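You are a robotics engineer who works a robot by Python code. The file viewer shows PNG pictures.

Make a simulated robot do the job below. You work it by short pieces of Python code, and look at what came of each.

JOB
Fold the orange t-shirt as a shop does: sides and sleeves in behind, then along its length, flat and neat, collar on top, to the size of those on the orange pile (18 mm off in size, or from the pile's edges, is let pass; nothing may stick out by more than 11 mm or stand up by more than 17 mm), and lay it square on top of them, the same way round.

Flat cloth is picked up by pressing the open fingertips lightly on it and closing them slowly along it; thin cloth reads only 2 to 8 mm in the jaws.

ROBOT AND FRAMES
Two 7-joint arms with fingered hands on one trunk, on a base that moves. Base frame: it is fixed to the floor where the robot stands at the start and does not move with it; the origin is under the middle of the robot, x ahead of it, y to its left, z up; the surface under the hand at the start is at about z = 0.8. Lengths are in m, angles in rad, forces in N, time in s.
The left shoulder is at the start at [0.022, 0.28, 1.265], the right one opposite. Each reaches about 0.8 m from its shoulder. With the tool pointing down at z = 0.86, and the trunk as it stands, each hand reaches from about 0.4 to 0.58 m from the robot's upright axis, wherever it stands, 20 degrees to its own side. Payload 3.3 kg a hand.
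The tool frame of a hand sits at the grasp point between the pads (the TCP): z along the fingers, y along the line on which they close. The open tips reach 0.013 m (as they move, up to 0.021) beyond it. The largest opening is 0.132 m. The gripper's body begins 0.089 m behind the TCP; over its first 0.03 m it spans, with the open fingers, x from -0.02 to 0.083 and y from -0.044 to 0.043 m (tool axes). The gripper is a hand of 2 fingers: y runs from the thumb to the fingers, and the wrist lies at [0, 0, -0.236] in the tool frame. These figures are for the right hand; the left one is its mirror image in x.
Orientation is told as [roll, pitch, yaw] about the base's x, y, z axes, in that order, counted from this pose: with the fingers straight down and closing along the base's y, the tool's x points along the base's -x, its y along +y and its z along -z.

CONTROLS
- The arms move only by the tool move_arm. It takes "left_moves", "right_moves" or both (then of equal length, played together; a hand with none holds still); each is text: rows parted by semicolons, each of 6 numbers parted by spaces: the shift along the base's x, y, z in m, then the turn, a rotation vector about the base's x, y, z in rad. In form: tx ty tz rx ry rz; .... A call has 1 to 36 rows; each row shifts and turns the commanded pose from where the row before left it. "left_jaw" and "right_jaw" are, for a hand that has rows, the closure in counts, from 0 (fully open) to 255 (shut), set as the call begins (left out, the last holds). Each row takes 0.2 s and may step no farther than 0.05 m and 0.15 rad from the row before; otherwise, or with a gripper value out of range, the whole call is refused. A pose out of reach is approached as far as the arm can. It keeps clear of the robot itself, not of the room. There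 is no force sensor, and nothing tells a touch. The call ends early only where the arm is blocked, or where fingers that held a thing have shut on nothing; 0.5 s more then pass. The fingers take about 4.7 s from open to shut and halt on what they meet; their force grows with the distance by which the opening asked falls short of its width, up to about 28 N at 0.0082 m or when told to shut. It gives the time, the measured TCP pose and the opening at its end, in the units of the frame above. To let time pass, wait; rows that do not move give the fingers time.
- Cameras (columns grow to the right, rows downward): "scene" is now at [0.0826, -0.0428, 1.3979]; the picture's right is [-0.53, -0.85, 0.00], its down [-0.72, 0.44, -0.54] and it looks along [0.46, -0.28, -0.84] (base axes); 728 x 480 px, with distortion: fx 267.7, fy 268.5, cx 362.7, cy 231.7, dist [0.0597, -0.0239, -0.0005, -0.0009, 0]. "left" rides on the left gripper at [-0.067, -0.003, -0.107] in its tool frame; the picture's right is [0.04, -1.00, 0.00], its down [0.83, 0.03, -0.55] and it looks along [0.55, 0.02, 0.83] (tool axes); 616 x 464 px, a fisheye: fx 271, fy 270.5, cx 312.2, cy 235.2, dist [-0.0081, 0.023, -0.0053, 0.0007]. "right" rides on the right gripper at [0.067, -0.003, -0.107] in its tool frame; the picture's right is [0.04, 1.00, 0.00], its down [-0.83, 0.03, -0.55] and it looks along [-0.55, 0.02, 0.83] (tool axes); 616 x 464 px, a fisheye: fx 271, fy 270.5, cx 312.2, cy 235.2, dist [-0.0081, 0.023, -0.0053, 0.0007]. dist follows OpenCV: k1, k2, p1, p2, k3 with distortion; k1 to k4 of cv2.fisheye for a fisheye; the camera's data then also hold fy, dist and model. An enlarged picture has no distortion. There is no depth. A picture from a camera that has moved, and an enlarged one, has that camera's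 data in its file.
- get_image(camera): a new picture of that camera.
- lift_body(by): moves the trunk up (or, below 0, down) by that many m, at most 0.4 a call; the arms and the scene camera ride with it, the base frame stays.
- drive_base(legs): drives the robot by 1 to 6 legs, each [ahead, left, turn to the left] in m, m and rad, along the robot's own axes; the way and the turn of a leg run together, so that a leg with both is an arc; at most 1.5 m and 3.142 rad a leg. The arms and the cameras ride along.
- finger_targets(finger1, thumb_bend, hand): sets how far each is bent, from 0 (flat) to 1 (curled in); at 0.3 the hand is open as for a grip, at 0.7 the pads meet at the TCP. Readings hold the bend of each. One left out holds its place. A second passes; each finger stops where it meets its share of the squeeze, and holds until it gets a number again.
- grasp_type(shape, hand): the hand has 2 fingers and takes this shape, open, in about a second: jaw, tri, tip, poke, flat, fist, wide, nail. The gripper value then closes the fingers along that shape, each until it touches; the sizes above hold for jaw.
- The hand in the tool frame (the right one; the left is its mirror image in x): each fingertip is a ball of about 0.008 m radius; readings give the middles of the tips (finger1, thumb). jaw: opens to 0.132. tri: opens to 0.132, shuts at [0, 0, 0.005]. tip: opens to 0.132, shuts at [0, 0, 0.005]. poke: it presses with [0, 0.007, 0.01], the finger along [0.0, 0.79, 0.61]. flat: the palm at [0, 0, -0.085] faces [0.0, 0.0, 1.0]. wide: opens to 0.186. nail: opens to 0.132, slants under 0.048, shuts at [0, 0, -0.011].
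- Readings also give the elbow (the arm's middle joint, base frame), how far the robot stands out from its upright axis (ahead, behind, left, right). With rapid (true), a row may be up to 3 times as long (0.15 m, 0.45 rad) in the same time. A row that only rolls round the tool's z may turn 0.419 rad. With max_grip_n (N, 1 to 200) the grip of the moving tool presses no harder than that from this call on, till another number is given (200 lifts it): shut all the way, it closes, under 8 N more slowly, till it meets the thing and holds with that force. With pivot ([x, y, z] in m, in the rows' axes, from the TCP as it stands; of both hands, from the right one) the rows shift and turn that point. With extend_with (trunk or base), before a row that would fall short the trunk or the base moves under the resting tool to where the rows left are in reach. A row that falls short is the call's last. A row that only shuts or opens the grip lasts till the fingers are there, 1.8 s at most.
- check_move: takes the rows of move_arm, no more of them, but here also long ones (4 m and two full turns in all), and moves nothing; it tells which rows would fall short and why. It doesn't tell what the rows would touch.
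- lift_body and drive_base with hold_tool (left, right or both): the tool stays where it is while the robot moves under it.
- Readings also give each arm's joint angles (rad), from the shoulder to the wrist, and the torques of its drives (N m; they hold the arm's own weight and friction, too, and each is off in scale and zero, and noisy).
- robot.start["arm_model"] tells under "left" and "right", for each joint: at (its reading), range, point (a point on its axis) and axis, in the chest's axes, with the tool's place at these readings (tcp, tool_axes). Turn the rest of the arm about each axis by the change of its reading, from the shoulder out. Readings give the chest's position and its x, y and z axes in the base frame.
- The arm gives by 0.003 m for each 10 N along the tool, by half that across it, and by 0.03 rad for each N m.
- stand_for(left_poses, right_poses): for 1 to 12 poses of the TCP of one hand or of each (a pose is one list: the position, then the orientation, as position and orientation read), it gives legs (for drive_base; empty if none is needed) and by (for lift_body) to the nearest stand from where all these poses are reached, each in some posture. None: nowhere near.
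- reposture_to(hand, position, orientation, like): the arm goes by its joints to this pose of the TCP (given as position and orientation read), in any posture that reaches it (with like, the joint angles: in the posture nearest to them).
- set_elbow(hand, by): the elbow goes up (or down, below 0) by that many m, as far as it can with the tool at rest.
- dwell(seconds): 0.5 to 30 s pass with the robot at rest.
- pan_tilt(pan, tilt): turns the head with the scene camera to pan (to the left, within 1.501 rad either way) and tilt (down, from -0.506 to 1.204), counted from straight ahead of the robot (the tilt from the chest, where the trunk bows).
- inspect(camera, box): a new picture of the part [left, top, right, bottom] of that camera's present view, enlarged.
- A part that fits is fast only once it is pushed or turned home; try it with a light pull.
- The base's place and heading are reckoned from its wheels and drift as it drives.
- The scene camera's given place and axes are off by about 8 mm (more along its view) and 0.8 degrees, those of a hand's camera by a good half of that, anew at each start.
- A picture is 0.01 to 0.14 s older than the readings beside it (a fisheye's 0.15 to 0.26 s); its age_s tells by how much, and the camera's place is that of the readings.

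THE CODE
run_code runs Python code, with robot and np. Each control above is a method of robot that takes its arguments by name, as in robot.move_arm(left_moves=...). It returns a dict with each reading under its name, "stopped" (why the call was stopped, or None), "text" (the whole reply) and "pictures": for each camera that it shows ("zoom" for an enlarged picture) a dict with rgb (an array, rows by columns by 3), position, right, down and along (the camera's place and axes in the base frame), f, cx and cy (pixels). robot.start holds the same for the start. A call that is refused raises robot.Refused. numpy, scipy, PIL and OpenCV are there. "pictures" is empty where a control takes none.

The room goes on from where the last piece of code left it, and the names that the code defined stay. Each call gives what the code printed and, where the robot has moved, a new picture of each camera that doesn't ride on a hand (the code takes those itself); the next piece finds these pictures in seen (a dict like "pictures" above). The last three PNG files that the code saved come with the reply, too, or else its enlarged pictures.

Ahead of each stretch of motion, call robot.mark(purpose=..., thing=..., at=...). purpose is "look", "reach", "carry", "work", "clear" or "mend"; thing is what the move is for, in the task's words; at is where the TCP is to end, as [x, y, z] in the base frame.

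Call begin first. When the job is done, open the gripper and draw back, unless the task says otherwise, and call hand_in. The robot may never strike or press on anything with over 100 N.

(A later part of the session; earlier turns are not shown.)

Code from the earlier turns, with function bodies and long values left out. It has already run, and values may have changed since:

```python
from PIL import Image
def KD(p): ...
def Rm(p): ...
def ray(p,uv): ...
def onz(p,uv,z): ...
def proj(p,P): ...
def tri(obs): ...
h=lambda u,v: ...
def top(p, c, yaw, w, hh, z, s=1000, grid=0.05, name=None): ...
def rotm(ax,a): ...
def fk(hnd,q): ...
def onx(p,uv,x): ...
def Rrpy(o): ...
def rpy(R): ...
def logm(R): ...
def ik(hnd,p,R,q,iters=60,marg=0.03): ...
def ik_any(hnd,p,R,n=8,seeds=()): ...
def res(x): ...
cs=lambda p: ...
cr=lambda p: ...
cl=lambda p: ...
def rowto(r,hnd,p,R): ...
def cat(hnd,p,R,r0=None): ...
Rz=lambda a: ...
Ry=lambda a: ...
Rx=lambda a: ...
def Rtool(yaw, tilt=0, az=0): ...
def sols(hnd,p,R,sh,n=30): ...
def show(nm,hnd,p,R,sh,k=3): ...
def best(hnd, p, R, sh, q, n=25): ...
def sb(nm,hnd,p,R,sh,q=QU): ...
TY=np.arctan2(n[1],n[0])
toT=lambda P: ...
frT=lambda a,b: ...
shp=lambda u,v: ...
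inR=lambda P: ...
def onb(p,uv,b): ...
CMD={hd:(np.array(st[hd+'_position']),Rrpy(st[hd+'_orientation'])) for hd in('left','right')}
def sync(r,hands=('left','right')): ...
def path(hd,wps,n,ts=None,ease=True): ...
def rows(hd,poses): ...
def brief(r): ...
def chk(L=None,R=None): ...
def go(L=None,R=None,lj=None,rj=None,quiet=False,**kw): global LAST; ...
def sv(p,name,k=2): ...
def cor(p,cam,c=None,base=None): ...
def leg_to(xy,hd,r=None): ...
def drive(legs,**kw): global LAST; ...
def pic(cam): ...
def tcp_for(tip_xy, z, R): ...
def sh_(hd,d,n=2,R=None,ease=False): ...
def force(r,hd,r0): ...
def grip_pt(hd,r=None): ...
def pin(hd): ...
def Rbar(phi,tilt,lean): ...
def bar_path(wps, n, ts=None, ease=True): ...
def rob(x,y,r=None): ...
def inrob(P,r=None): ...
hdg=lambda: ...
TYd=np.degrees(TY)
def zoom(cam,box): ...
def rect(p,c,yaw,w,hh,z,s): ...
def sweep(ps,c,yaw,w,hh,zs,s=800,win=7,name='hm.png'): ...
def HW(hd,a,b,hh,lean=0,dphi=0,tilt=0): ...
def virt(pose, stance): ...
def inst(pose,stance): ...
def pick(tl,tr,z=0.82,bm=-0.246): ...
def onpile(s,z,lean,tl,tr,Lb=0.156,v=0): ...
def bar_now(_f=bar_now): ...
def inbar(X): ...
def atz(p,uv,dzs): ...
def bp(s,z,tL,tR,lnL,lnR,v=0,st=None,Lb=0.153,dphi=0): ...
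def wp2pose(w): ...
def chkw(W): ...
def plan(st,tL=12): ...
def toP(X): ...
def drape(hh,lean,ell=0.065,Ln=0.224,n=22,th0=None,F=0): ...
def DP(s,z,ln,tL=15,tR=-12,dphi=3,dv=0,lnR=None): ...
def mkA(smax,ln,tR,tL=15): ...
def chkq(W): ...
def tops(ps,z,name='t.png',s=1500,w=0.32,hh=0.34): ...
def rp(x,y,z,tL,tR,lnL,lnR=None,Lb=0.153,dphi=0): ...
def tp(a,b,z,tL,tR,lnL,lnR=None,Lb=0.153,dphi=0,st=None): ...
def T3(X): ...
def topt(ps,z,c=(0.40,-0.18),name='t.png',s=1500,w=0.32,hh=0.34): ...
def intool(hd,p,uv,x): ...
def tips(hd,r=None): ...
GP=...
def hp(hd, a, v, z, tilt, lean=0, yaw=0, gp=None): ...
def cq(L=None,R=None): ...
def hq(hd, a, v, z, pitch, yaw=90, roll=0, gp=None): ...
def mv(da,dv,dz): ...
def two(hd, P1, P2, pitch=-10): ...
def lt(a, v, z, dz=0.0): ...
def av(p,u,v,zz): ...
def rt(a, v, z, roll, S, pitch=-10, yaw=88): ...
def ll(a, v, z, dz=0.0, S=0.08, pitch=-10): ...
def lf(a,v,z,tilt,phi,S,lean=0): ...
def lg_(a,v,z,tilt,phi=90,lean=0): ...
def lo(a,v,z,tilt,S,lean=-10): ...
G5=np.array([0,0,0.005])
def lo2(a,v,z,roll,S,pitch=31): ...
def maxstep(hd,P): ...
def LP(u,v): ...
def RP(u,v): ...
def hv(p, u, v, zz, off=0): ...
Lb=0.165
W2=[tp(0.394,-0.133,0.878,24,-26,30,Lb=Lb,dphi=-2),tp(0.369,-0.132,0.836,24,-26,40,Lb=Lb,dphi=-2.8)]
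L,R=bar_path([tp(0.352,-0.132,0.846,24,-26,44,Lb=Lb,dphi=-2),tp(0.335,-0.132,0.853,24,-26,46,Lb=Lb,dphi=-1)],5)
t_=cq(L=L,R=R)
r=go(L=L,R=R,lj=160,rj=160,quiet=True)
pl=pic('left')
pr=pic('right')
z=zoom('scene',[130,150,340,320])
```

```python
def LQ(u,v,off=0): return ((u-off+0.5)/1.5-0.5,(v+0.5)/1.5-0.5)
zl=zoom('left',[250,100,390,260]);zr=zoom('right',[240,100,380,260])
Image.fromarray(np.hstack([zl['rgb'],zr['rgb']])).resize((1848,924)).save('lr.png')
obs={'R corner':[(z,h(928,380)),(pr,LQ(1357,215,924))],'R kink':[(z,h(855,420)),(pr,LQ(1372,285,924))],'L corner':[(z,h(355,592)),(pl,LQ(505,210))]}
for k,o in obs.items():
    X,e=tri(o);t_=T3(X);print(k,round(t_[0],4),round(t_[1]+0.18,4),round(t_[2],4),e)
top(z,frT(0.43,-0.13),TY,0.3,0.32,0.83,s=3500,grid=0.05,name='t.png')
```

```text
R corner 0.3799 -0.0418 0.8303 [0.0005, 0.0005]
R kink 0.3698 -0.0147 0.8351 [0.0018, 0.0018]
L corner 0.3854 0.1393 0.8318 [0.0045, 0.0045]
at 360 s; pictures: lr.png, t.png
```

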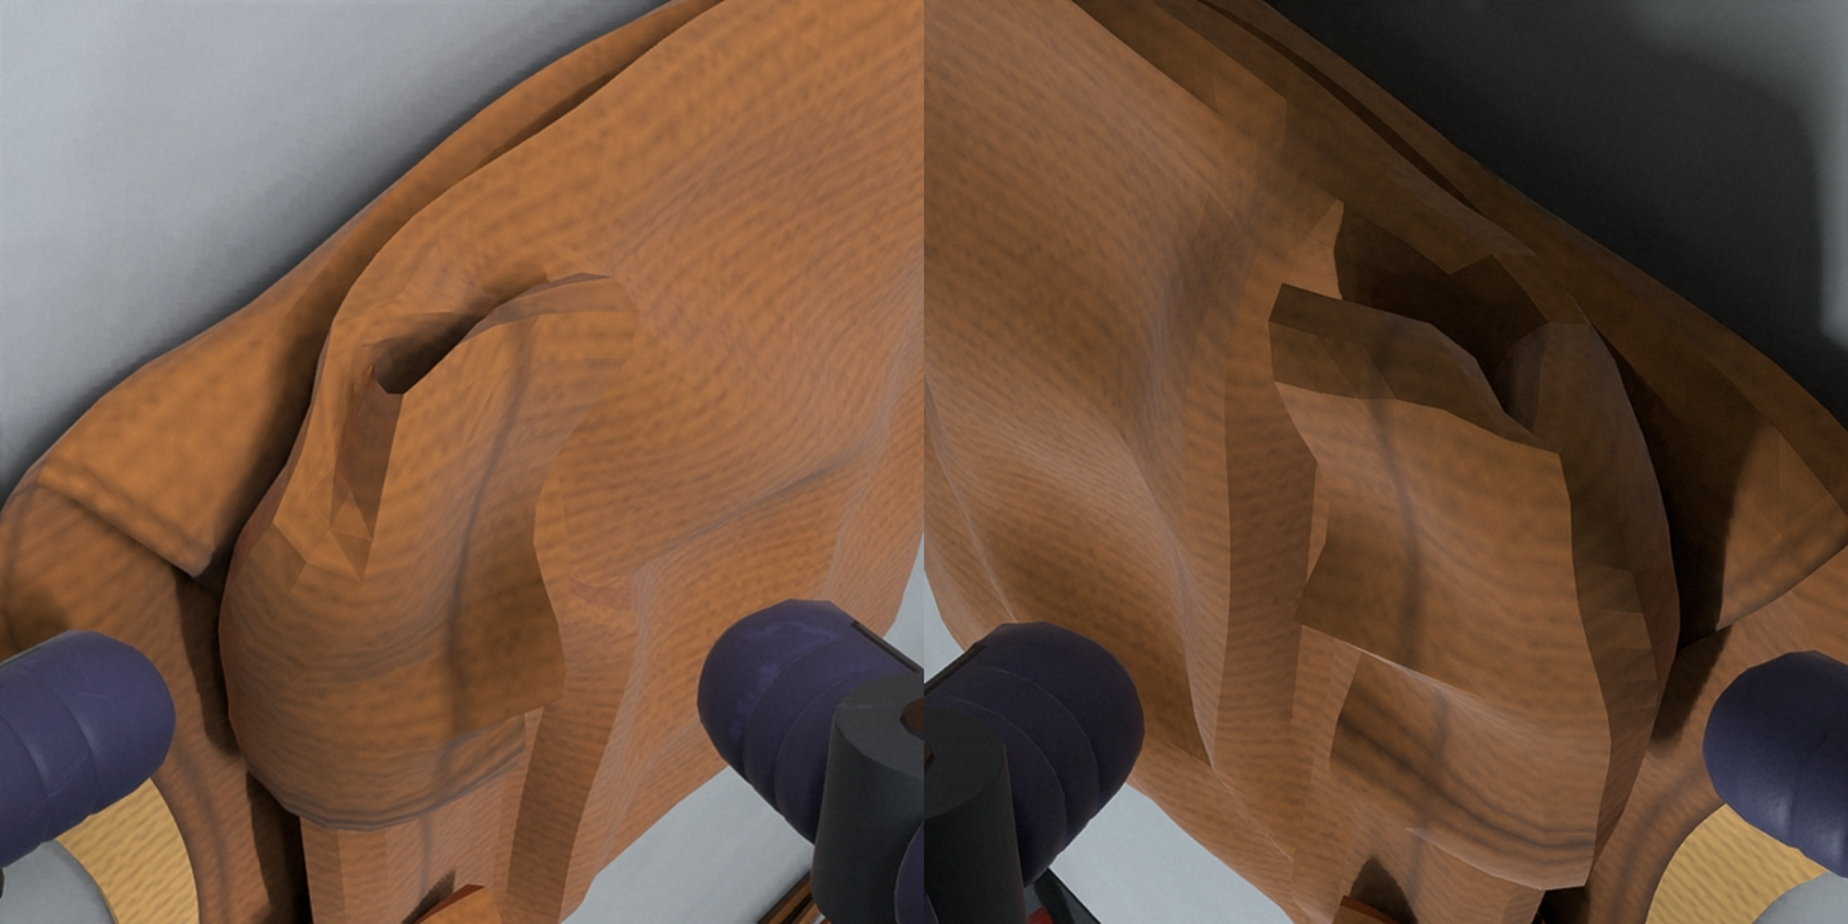

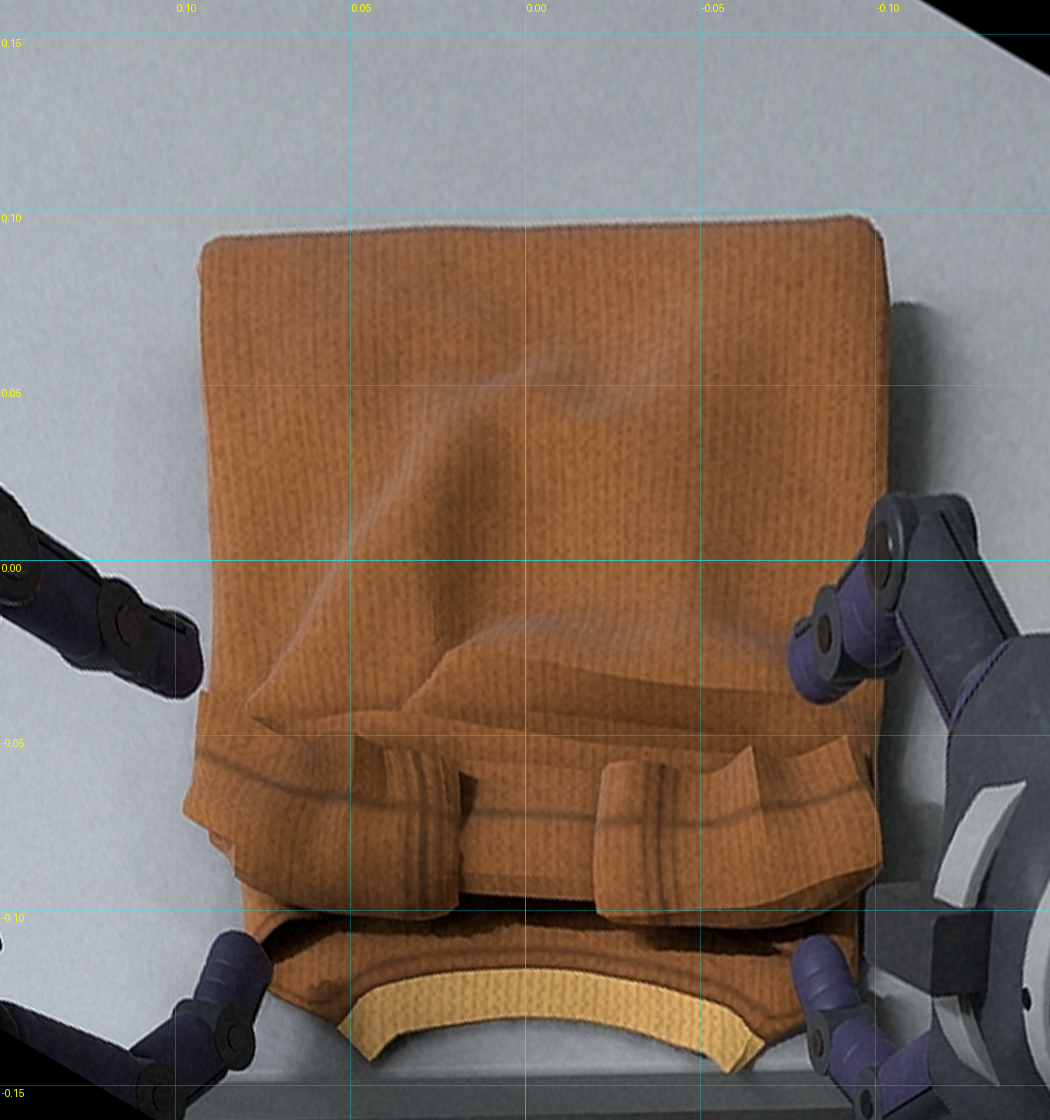

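```python
def ft(hd,a,v,z,tilt,lean,S):  # far tip (thumb) at (a,v,z)
    R_=Rbar(TYd-90,tilt,lean);return (np.r_[frT(a,v-0.18),z]-R_@np.array([0,-S/2,0.005]),R_)
print(T3(ft('left',0.3601,0.1304,0.8764,24,46,0.067)[0]),T3(CMD['left'][0]))
S=0.118
def both(wl,n,ts=None,ease=True):
    return (path('left',[ft('left',a,vl,z_,24,ln,S_) for a,vl,vr,z_,ln,S_ in wl],n,ts,ease),path('right',[ft('right',a,vr,z_,-26,ln,S_) for a,vl,vr,z_,ln,S_ in wl],n,ts,ease))
L,R=both([(0.40,0.125,-0.032,0.885,24,S),(0.412,0.122,-0.030,0.855,5,S),(0.412,0.122,-0.030,0.8280,0,S)],11,ts=[0.42,0.78,1])
L2=[ft('left',a_,0.122,0.8275,24,0,S) for a_ in np.linspace(0.402,0.335,7)];R2=[ft('right',a_-0.003,-0.03,0.8275,-26,0,S) for a_ in np.linspace(0.402,0.335,7)]
print(maxstep('left',L),maxstep('right',R));print(cq(L=L+L2,R=R+R2))
print(cq(L=L+L2+[ft('left',0.305,0.122,0.8275,24,0,S)],R=R+R2+[ft('right',0.302,-0.03,0.8275,-26,0,S)]))
print('near tip z',[round(float((p_+R_@np.array([0,S/2,0.005]))[2]),3) for p_,R_ in L],[round(float(T3(p_+R_@np.array([0,S/2,0.005]))[0]),3) for p_,R_ in L])
```

```text
[ 0.3335 -0.0476  0.8555] [ 0.3332 -0.0474  0.8562]
[0.009 0.102] [0.009 0.102]
every row is in reach
every row is in reach
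near tip z [0.815, 0.821, 0.827, 0.833, 0.838, 0.842, 0.844, 0.845, 0.841, 0.834, 0.828] [0.295, 0.294, 0.293, 0.292, 0.292, 0.293, 0.294, 0.295, 0.294, 0.294, 0.294]
at 360 s; pictures: scene
```

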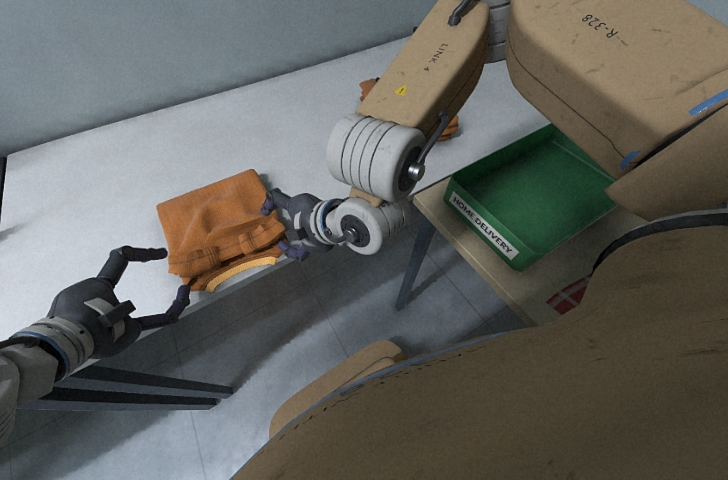

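```python
z=zoom('scene',[130,150,340,320]);sv(z,'z.png',1);top(z,frT(0.43,-0.13),TY,0.36,0.36,0.815,s=3000,grid=0.05,name='t.png')
print(len(L),len(R),len(L2),len(R2))
```

```text
11 11 7 7
at 360 s; pictures: z.png, t.png
```

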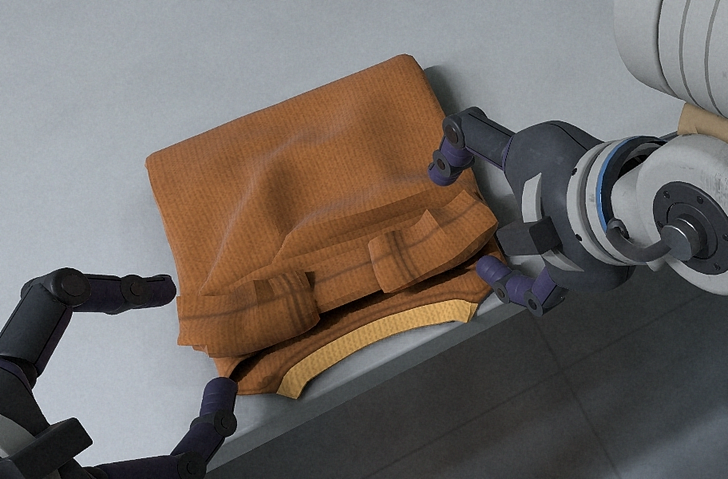

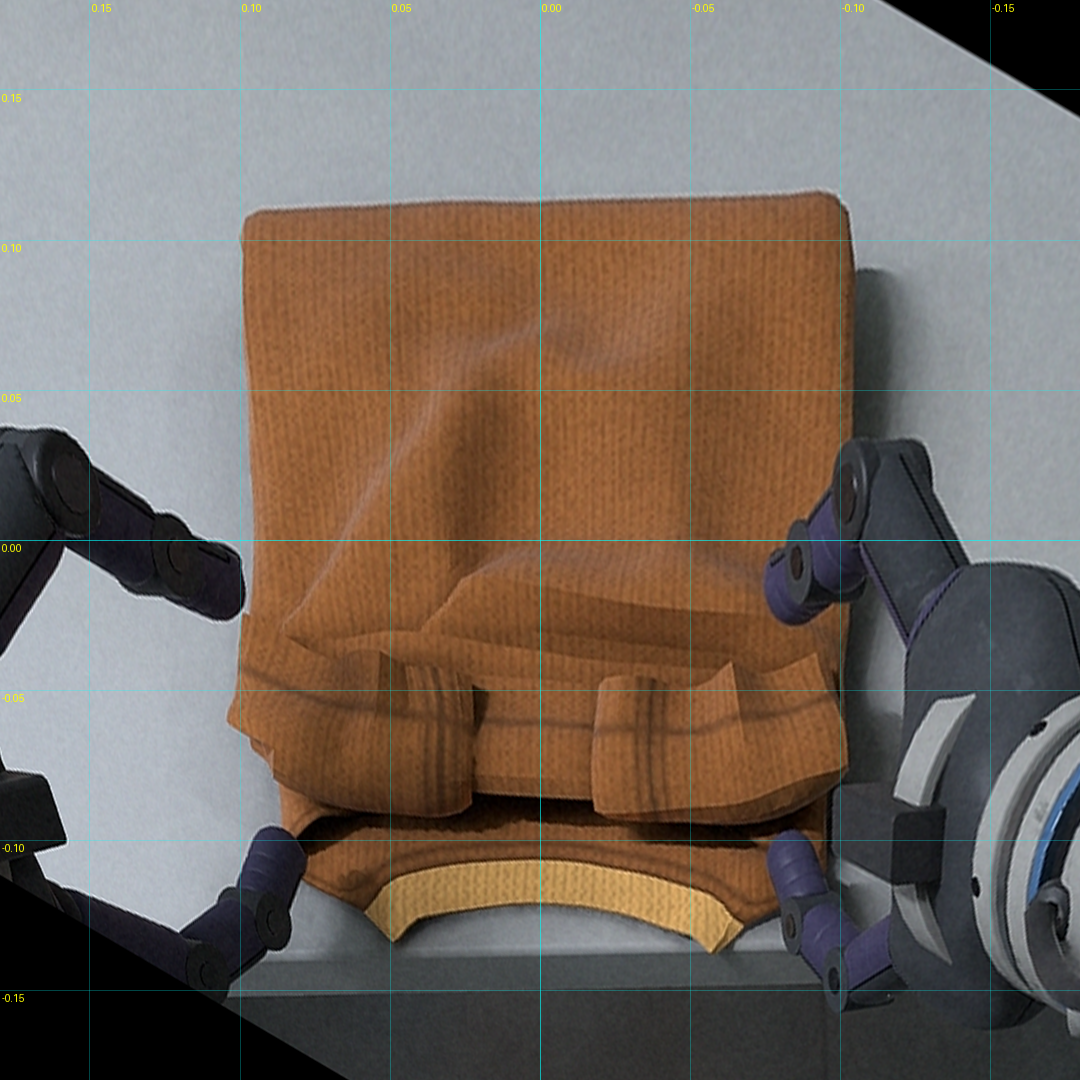

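```python
def tp2(P,S):
    p,R_=P
    return np.round(T3(p+R_@np.array([0,-S/2,0.005])),3).tolist(),np.round(T3(p+R_@np.array([0,S/2,0.005])),3).tolist()
print(tips('left'),tips('right'))
for l,r in zip(L+L2,R+R2): print(tp2(l,0.118),tp2(r,0.118))
pl=pic('left');pr=pic('right')
Image.fromarray(np.hstack([pl['rgb'],pr['rgb']])).resize((1848,696),Image.LANCZOS).save('lr.png')
```

```text
[[0.3144, -0.0488, 0.8288], [0.3601, -0.0496, 0.8764]] [[0.3131, -0.2142, 0.8285], [0.358, -0.2144, 0.8757]]
([0.381, -0.051, 0.896], [0.295, -0.05, 0.815]) ([0.379, -0.215, 0.896], [0.292, -0.213, 0.815])
([0.386, -0.052, 0.895], [0.294, -0.051, 0.821]) ([0.384, -0.214, 0.895], [0.292, -0.213, 0.821])
([0.391, -0.053, 0.893], [0.293, -0.052, 0.827]) ([0.39, -0.213, 0.893], [0.292, -0.213, 0.827])
([0.396, -0.054, 0.889], [0.292, -0.054, 0.833]) ([0.396, -0.213, 0.889], [0.292, -0.212, 0.833])
([0.401, -0.055, 0.884], [0.292, -0.055, 0.838]) ([0.401, -0.212, 0.884], [0.292, -0.212, 0.838])
([0.406, -0.057, 0.876], [0.293, -0.057, 0.842]) ([0.406, -0.211, 0.876], [0.293, -0.211, 0.842])
([0.41, -0.058, 0.866], [0.294, -0.058, 0.844]) ([0.41, -0.21, 0.866], [0.294, -0.21, 0.844])
([0.412, -0.058, 0.856], [0.295, -0.058, 0.845]) ([0.412, -0.21, 0.856], [0.295, -0.21, 0.845])
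([0.412, -0.058, 0.847], [0.294, -0.058, 0.841]) ([0.412, -0.21, 0.847], [0.294, -0.21, 0.841])
([0.412, -0.058, 0.837], [0.294, -0.058, 0.834]) ([0.412, -0.21, 0.837], [0.294, -0.21, 0.834])
([0.412, -0.058, 0.828], [0.294, -0.058, 0.828]) ([0.412, -0.21, 0.828], [0.294, -0.21, 0.828])
([0.402, -0.058, 0.828], [0.284, -0.058, 0.828]) ([0.399, -0.21, 0.828], [0.281, -0.21, 0.828])
([0.391, -0.058, 0.828], [0.273, -0.058, 0.828]) ([0.388, -0.21, 0.828], [0.27, -0.21, 0.828])
([0.38, -0.058, 0.828], [0.262, -0.058, 0.828]) ([0.377, -0.21, 0.828], [0.259, -0.21, 0.828])
([0.369, -0.058, 0.828], [0.25, -0.058, 0.828]) ([0.366, -0.21, 0.828], [0.248, -0.21, 0.828])
([0.357, -0.058, 0.828], [0.239, -0.058, 0.828]) ([0.354, -0.21, 0.828], [0.236, -0.21, 0.828])
([0.346, -0.058, 0.828], [0.228, -0.058, 0.828]) ([0.343, -0.21, 0.828], [0.225, -0.21, 0.828])
([0.335, -0.058, 0.828], [0.217, -0.058, 0.828]) ([0.332, -0.21, 0.828], [0.214, -0.21, 0.828])
at 360 s; pictures: lr.png
```

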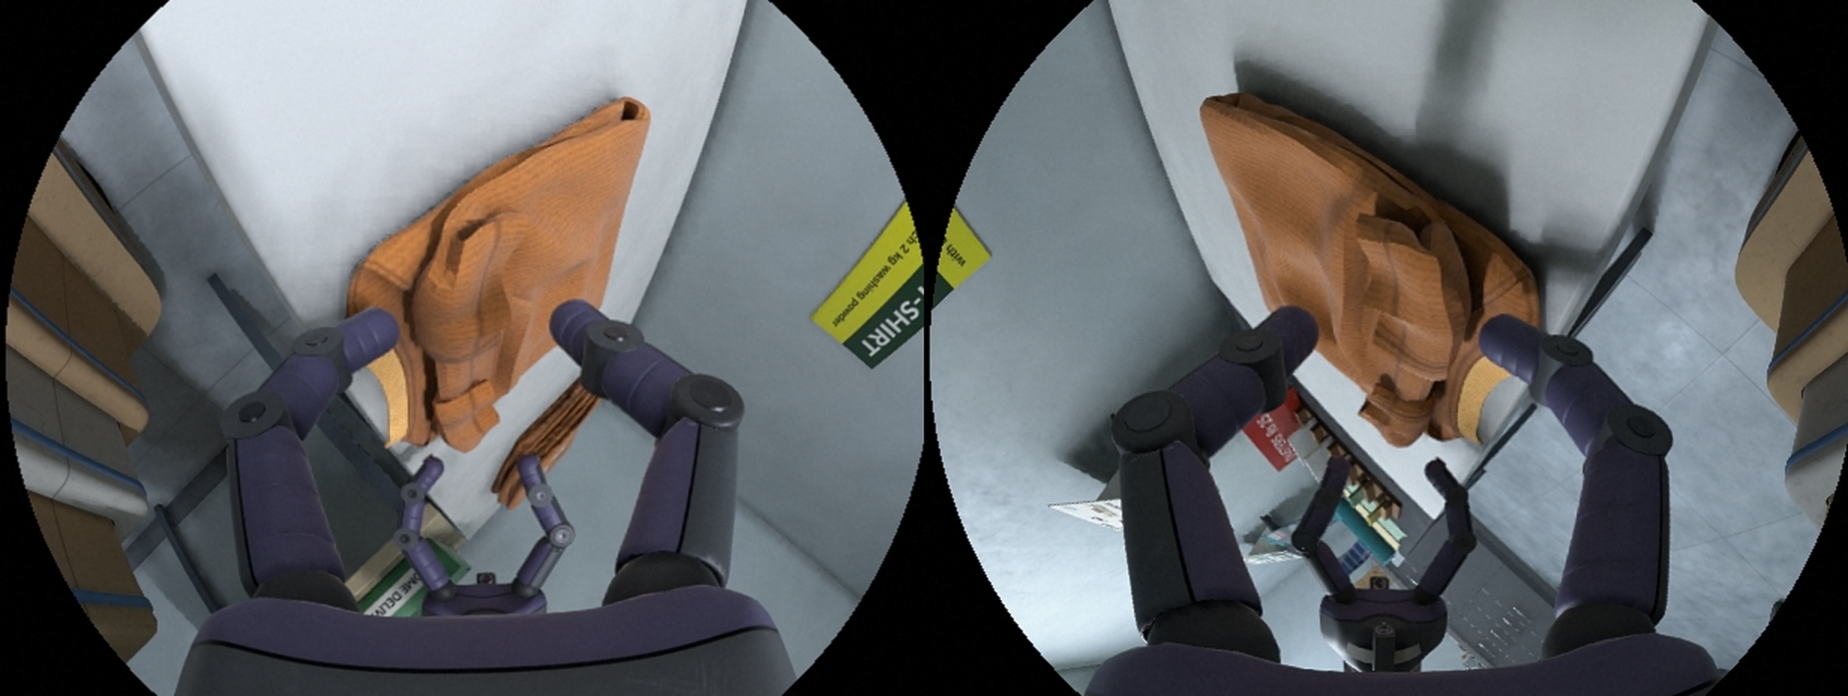

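```python
up=[0.005,0.005,0.003,0.001]+[0]*7
La=[(p+np.array([0,0,u]),R_) for (p,R_),u in zip(L,up)];Ra=[(p+np.array([0,0,u]),R_) for (p,R_),u in zip(R,up)]
print(cq(La,Ra))
robot.mark(purpose='work',thing='orange t-shirt',at=[float(x) for x in Ra[-1][0]])
r=go(La,Ra,60,60)
print(tips('left'),tips('right'))
pl=pic('left');pr=pic('right')
Image.fromarray(np.hstack([pl['rgb'],pr['rgb']])).resize((1848,696),Image.LANCZOS).save('lr.png')
z=zoom('scene',[130,150,340,320]);sv(z,'z.png',1)
```

```text
every row is in reach
t 362.5 stopped None base [-0.1329, -0.136, -0.39] chest [-0.1222, -0.1417, 1.1268]
  left [0.3041, -0.1909, 0.832] T [ 0.3547 -0.0558] err [ 0.0016 -0.0005 -0.0006] 0.003 gap 0.1 
     q [1.726, 0.501, -1.794, 1.634, -1.007, 0.253, -0.394] tau [15.14, -0.12, 7.32, -0.2, 0.65, 0.12, 0.1] 
     tips [[0.0001, 0.0573, 0.0054], [-0.0006, -0.0589, 0.005]] [0.39, 0.4]
  right [0.2422, -0.3336, 0.8312] T [ 0.354  -0.2113] err [ 0.0012  0.0004 -0.0013] 0.006 gap 0.1 
     q [1.766, 0.305, -1.892, 1.588, -0.845, 0.241, -0.194] tau [14.38, -0.37, 5.35, -0.51, 0.6, -0.03, 0.03] 
     tips [[-0.0001, 0.0585, 0.0052], [-0.0007, -0.059, 0.0055]] [0.39, 0.4]
[[0.2974, -0.0581, 0.8271], [0.4136, -0.0573, 0.8272]] [[0.2955, -0.209, 0.8266], [0.413, -0.2083, 0.8266]]
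at 362 s; pictures: scene, lr.png, z.png
```

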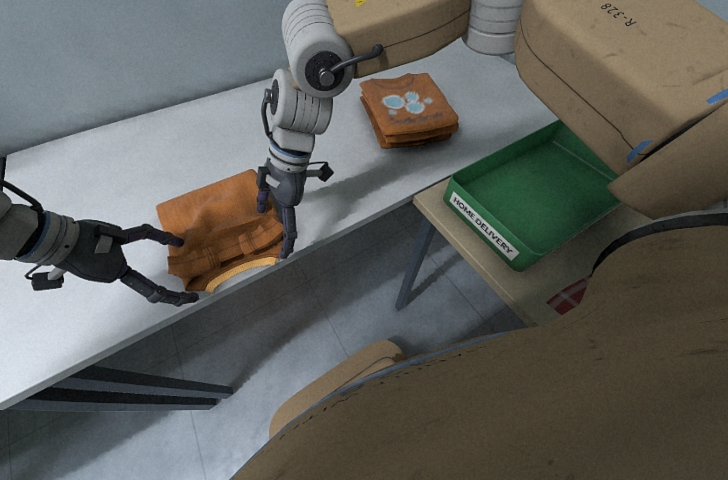

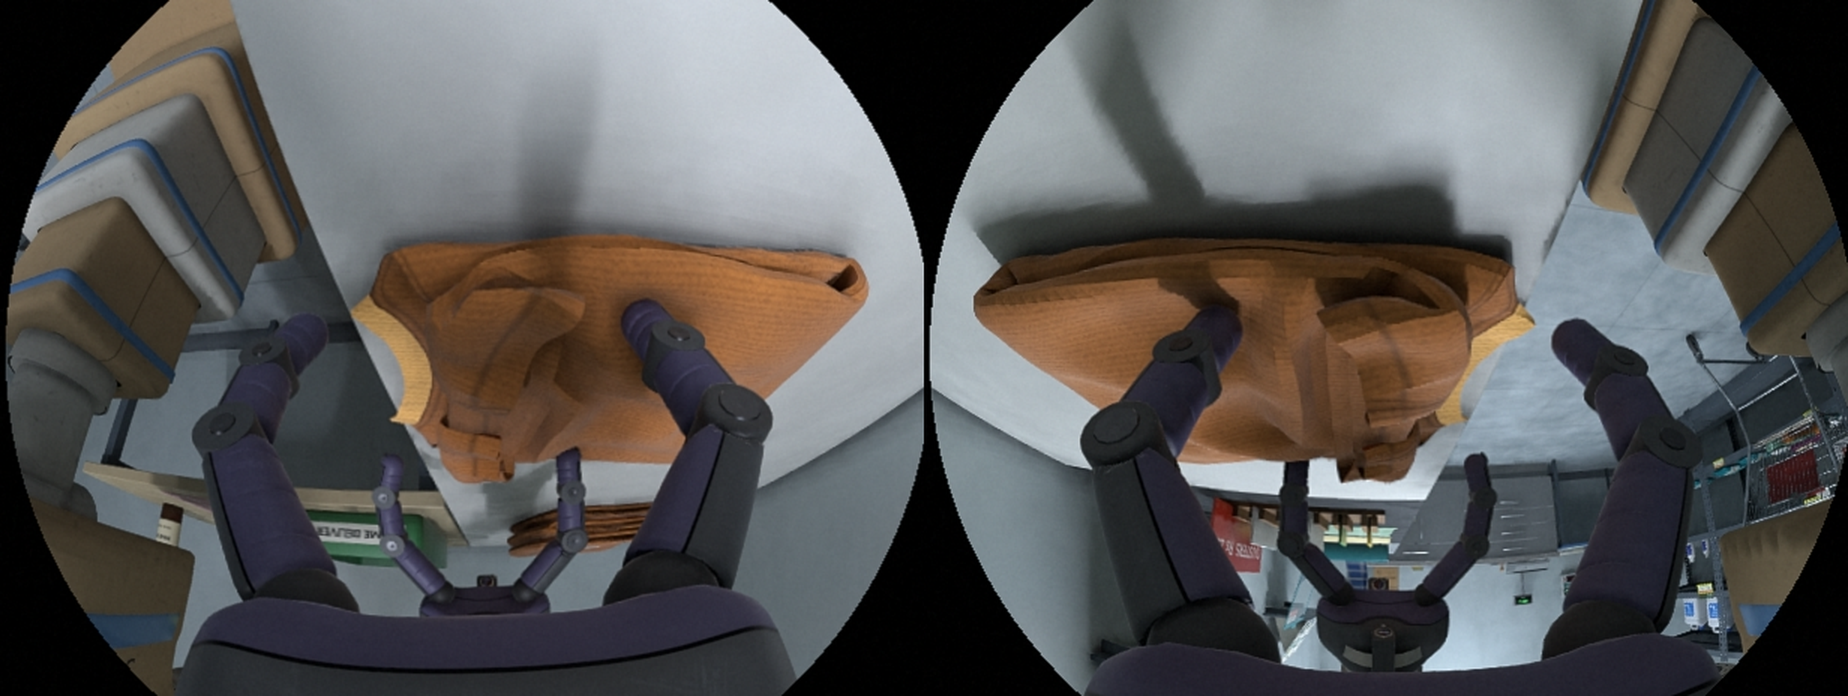

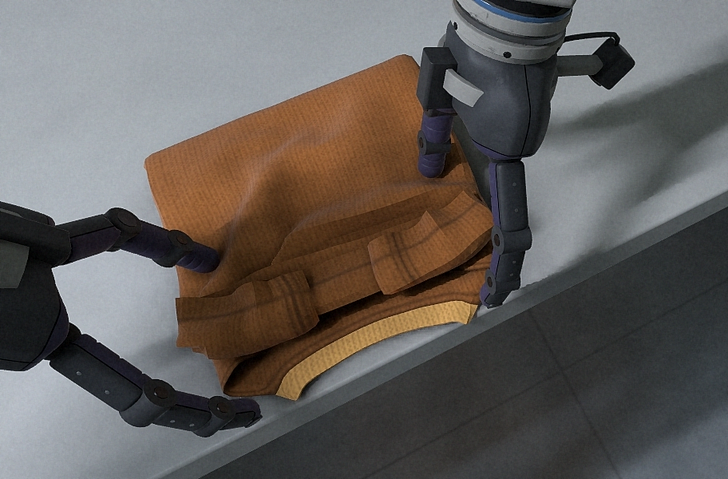

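```python
Lb_=[(p+np.array([0,0,0.001]),R_) for (p,R_) in L2];Rb_=[(p+np.array([0,0,0.001]),R_) for (p,R_) in R2]
print(cq(Lb_,Rb_))
robot.mark(purpose='work',thing='orange t-shirt',at=[float(x) for x in Rb_[-1][0]])
r=go(Lb_,Rb_,quiet=True)
print(tips('left'),tips('right'))
pl=pic('left');pr=pic('right')
Image.fromarray(np.hstack([pl['rgb'],pr['rgb']])).resize((1848,696),Image.LANCZOS).save('lr.png')
z=zoom('scene',[130,150,340,320]);sv(z,'z.png',1);top(z,frT(0.43,-0.13),TY,0.36,0.36,0.815,s=3000,grid=0.05,name='t.png')
```

```text
every row is in reach
[[0.22, -0.0586, 0.8273], [0.3362, -0.0578, 0.8274]] [[0.2156, -0.2094, 0.8277], [0.3331, -0.2088, 0.8277]]
at 364 s; pictures: scene, lr.png, z.png, t.png
```

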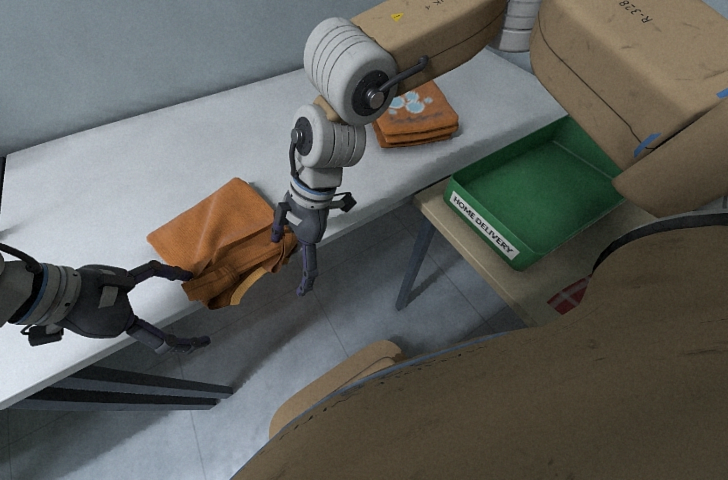

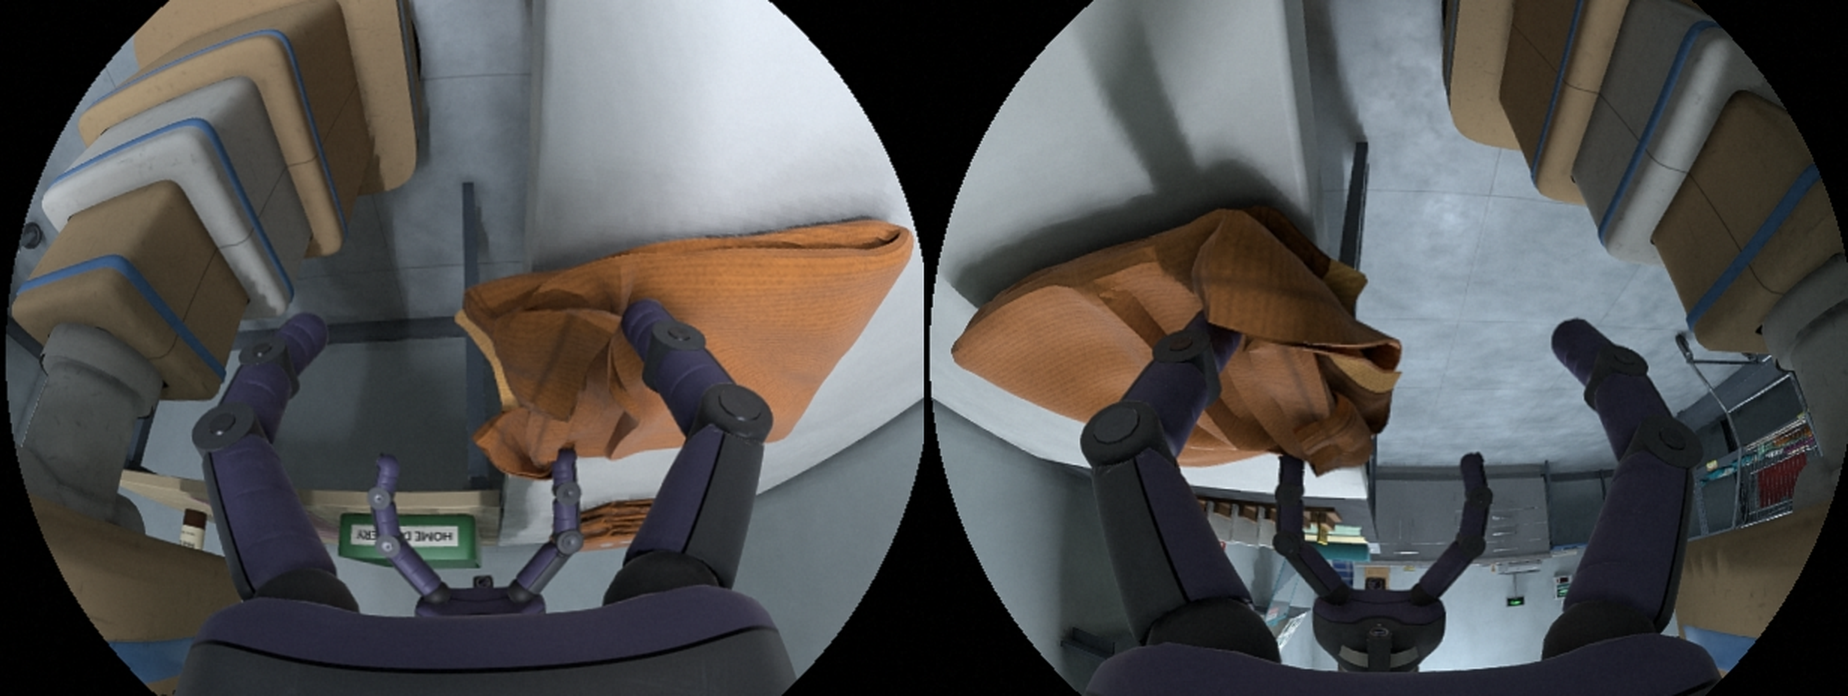

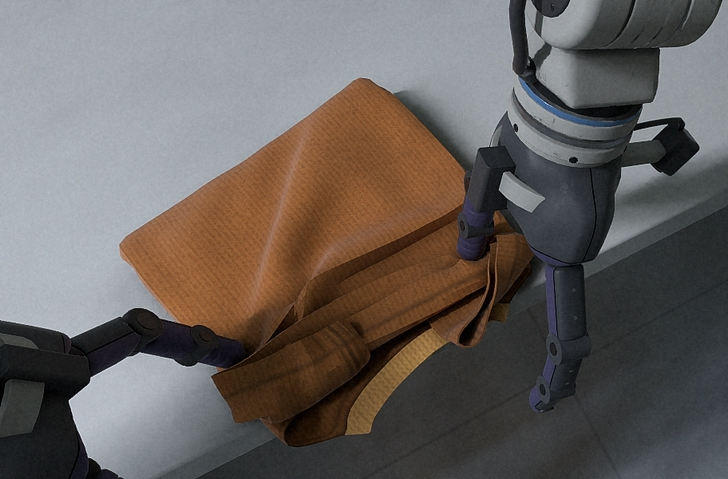

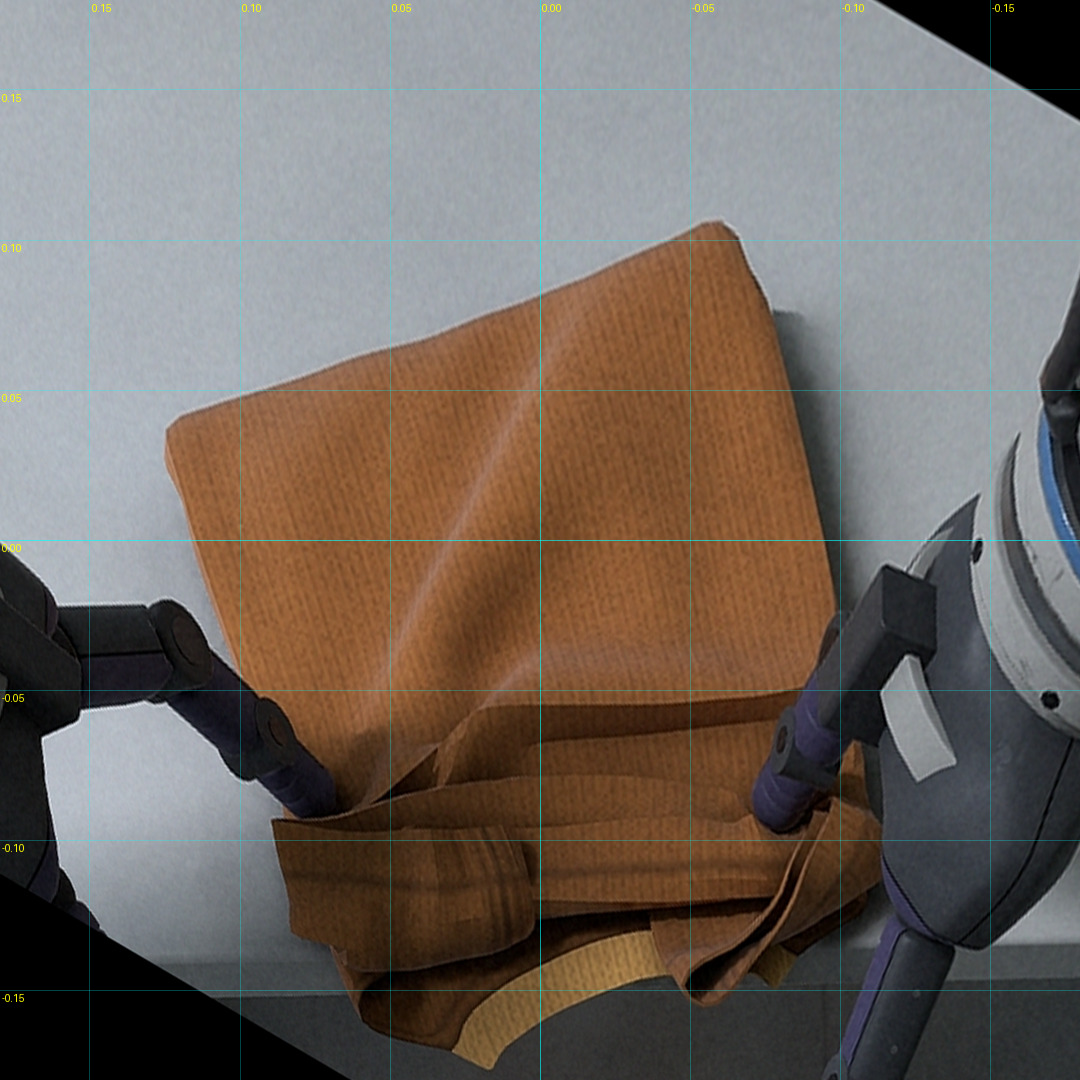

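```python
z=zoom('scene',[165,215,305,315]);sv(z,'z.png',2)
zl=zoom('left',[280,130,560,350]);sv(zl,'zl.png',2)
zr=zoom('right',[90,110,370,330]);sv(zr,'zr.png',2)
```

```text
at 364 s; pictures: z.png, zl.png, zr.png
```

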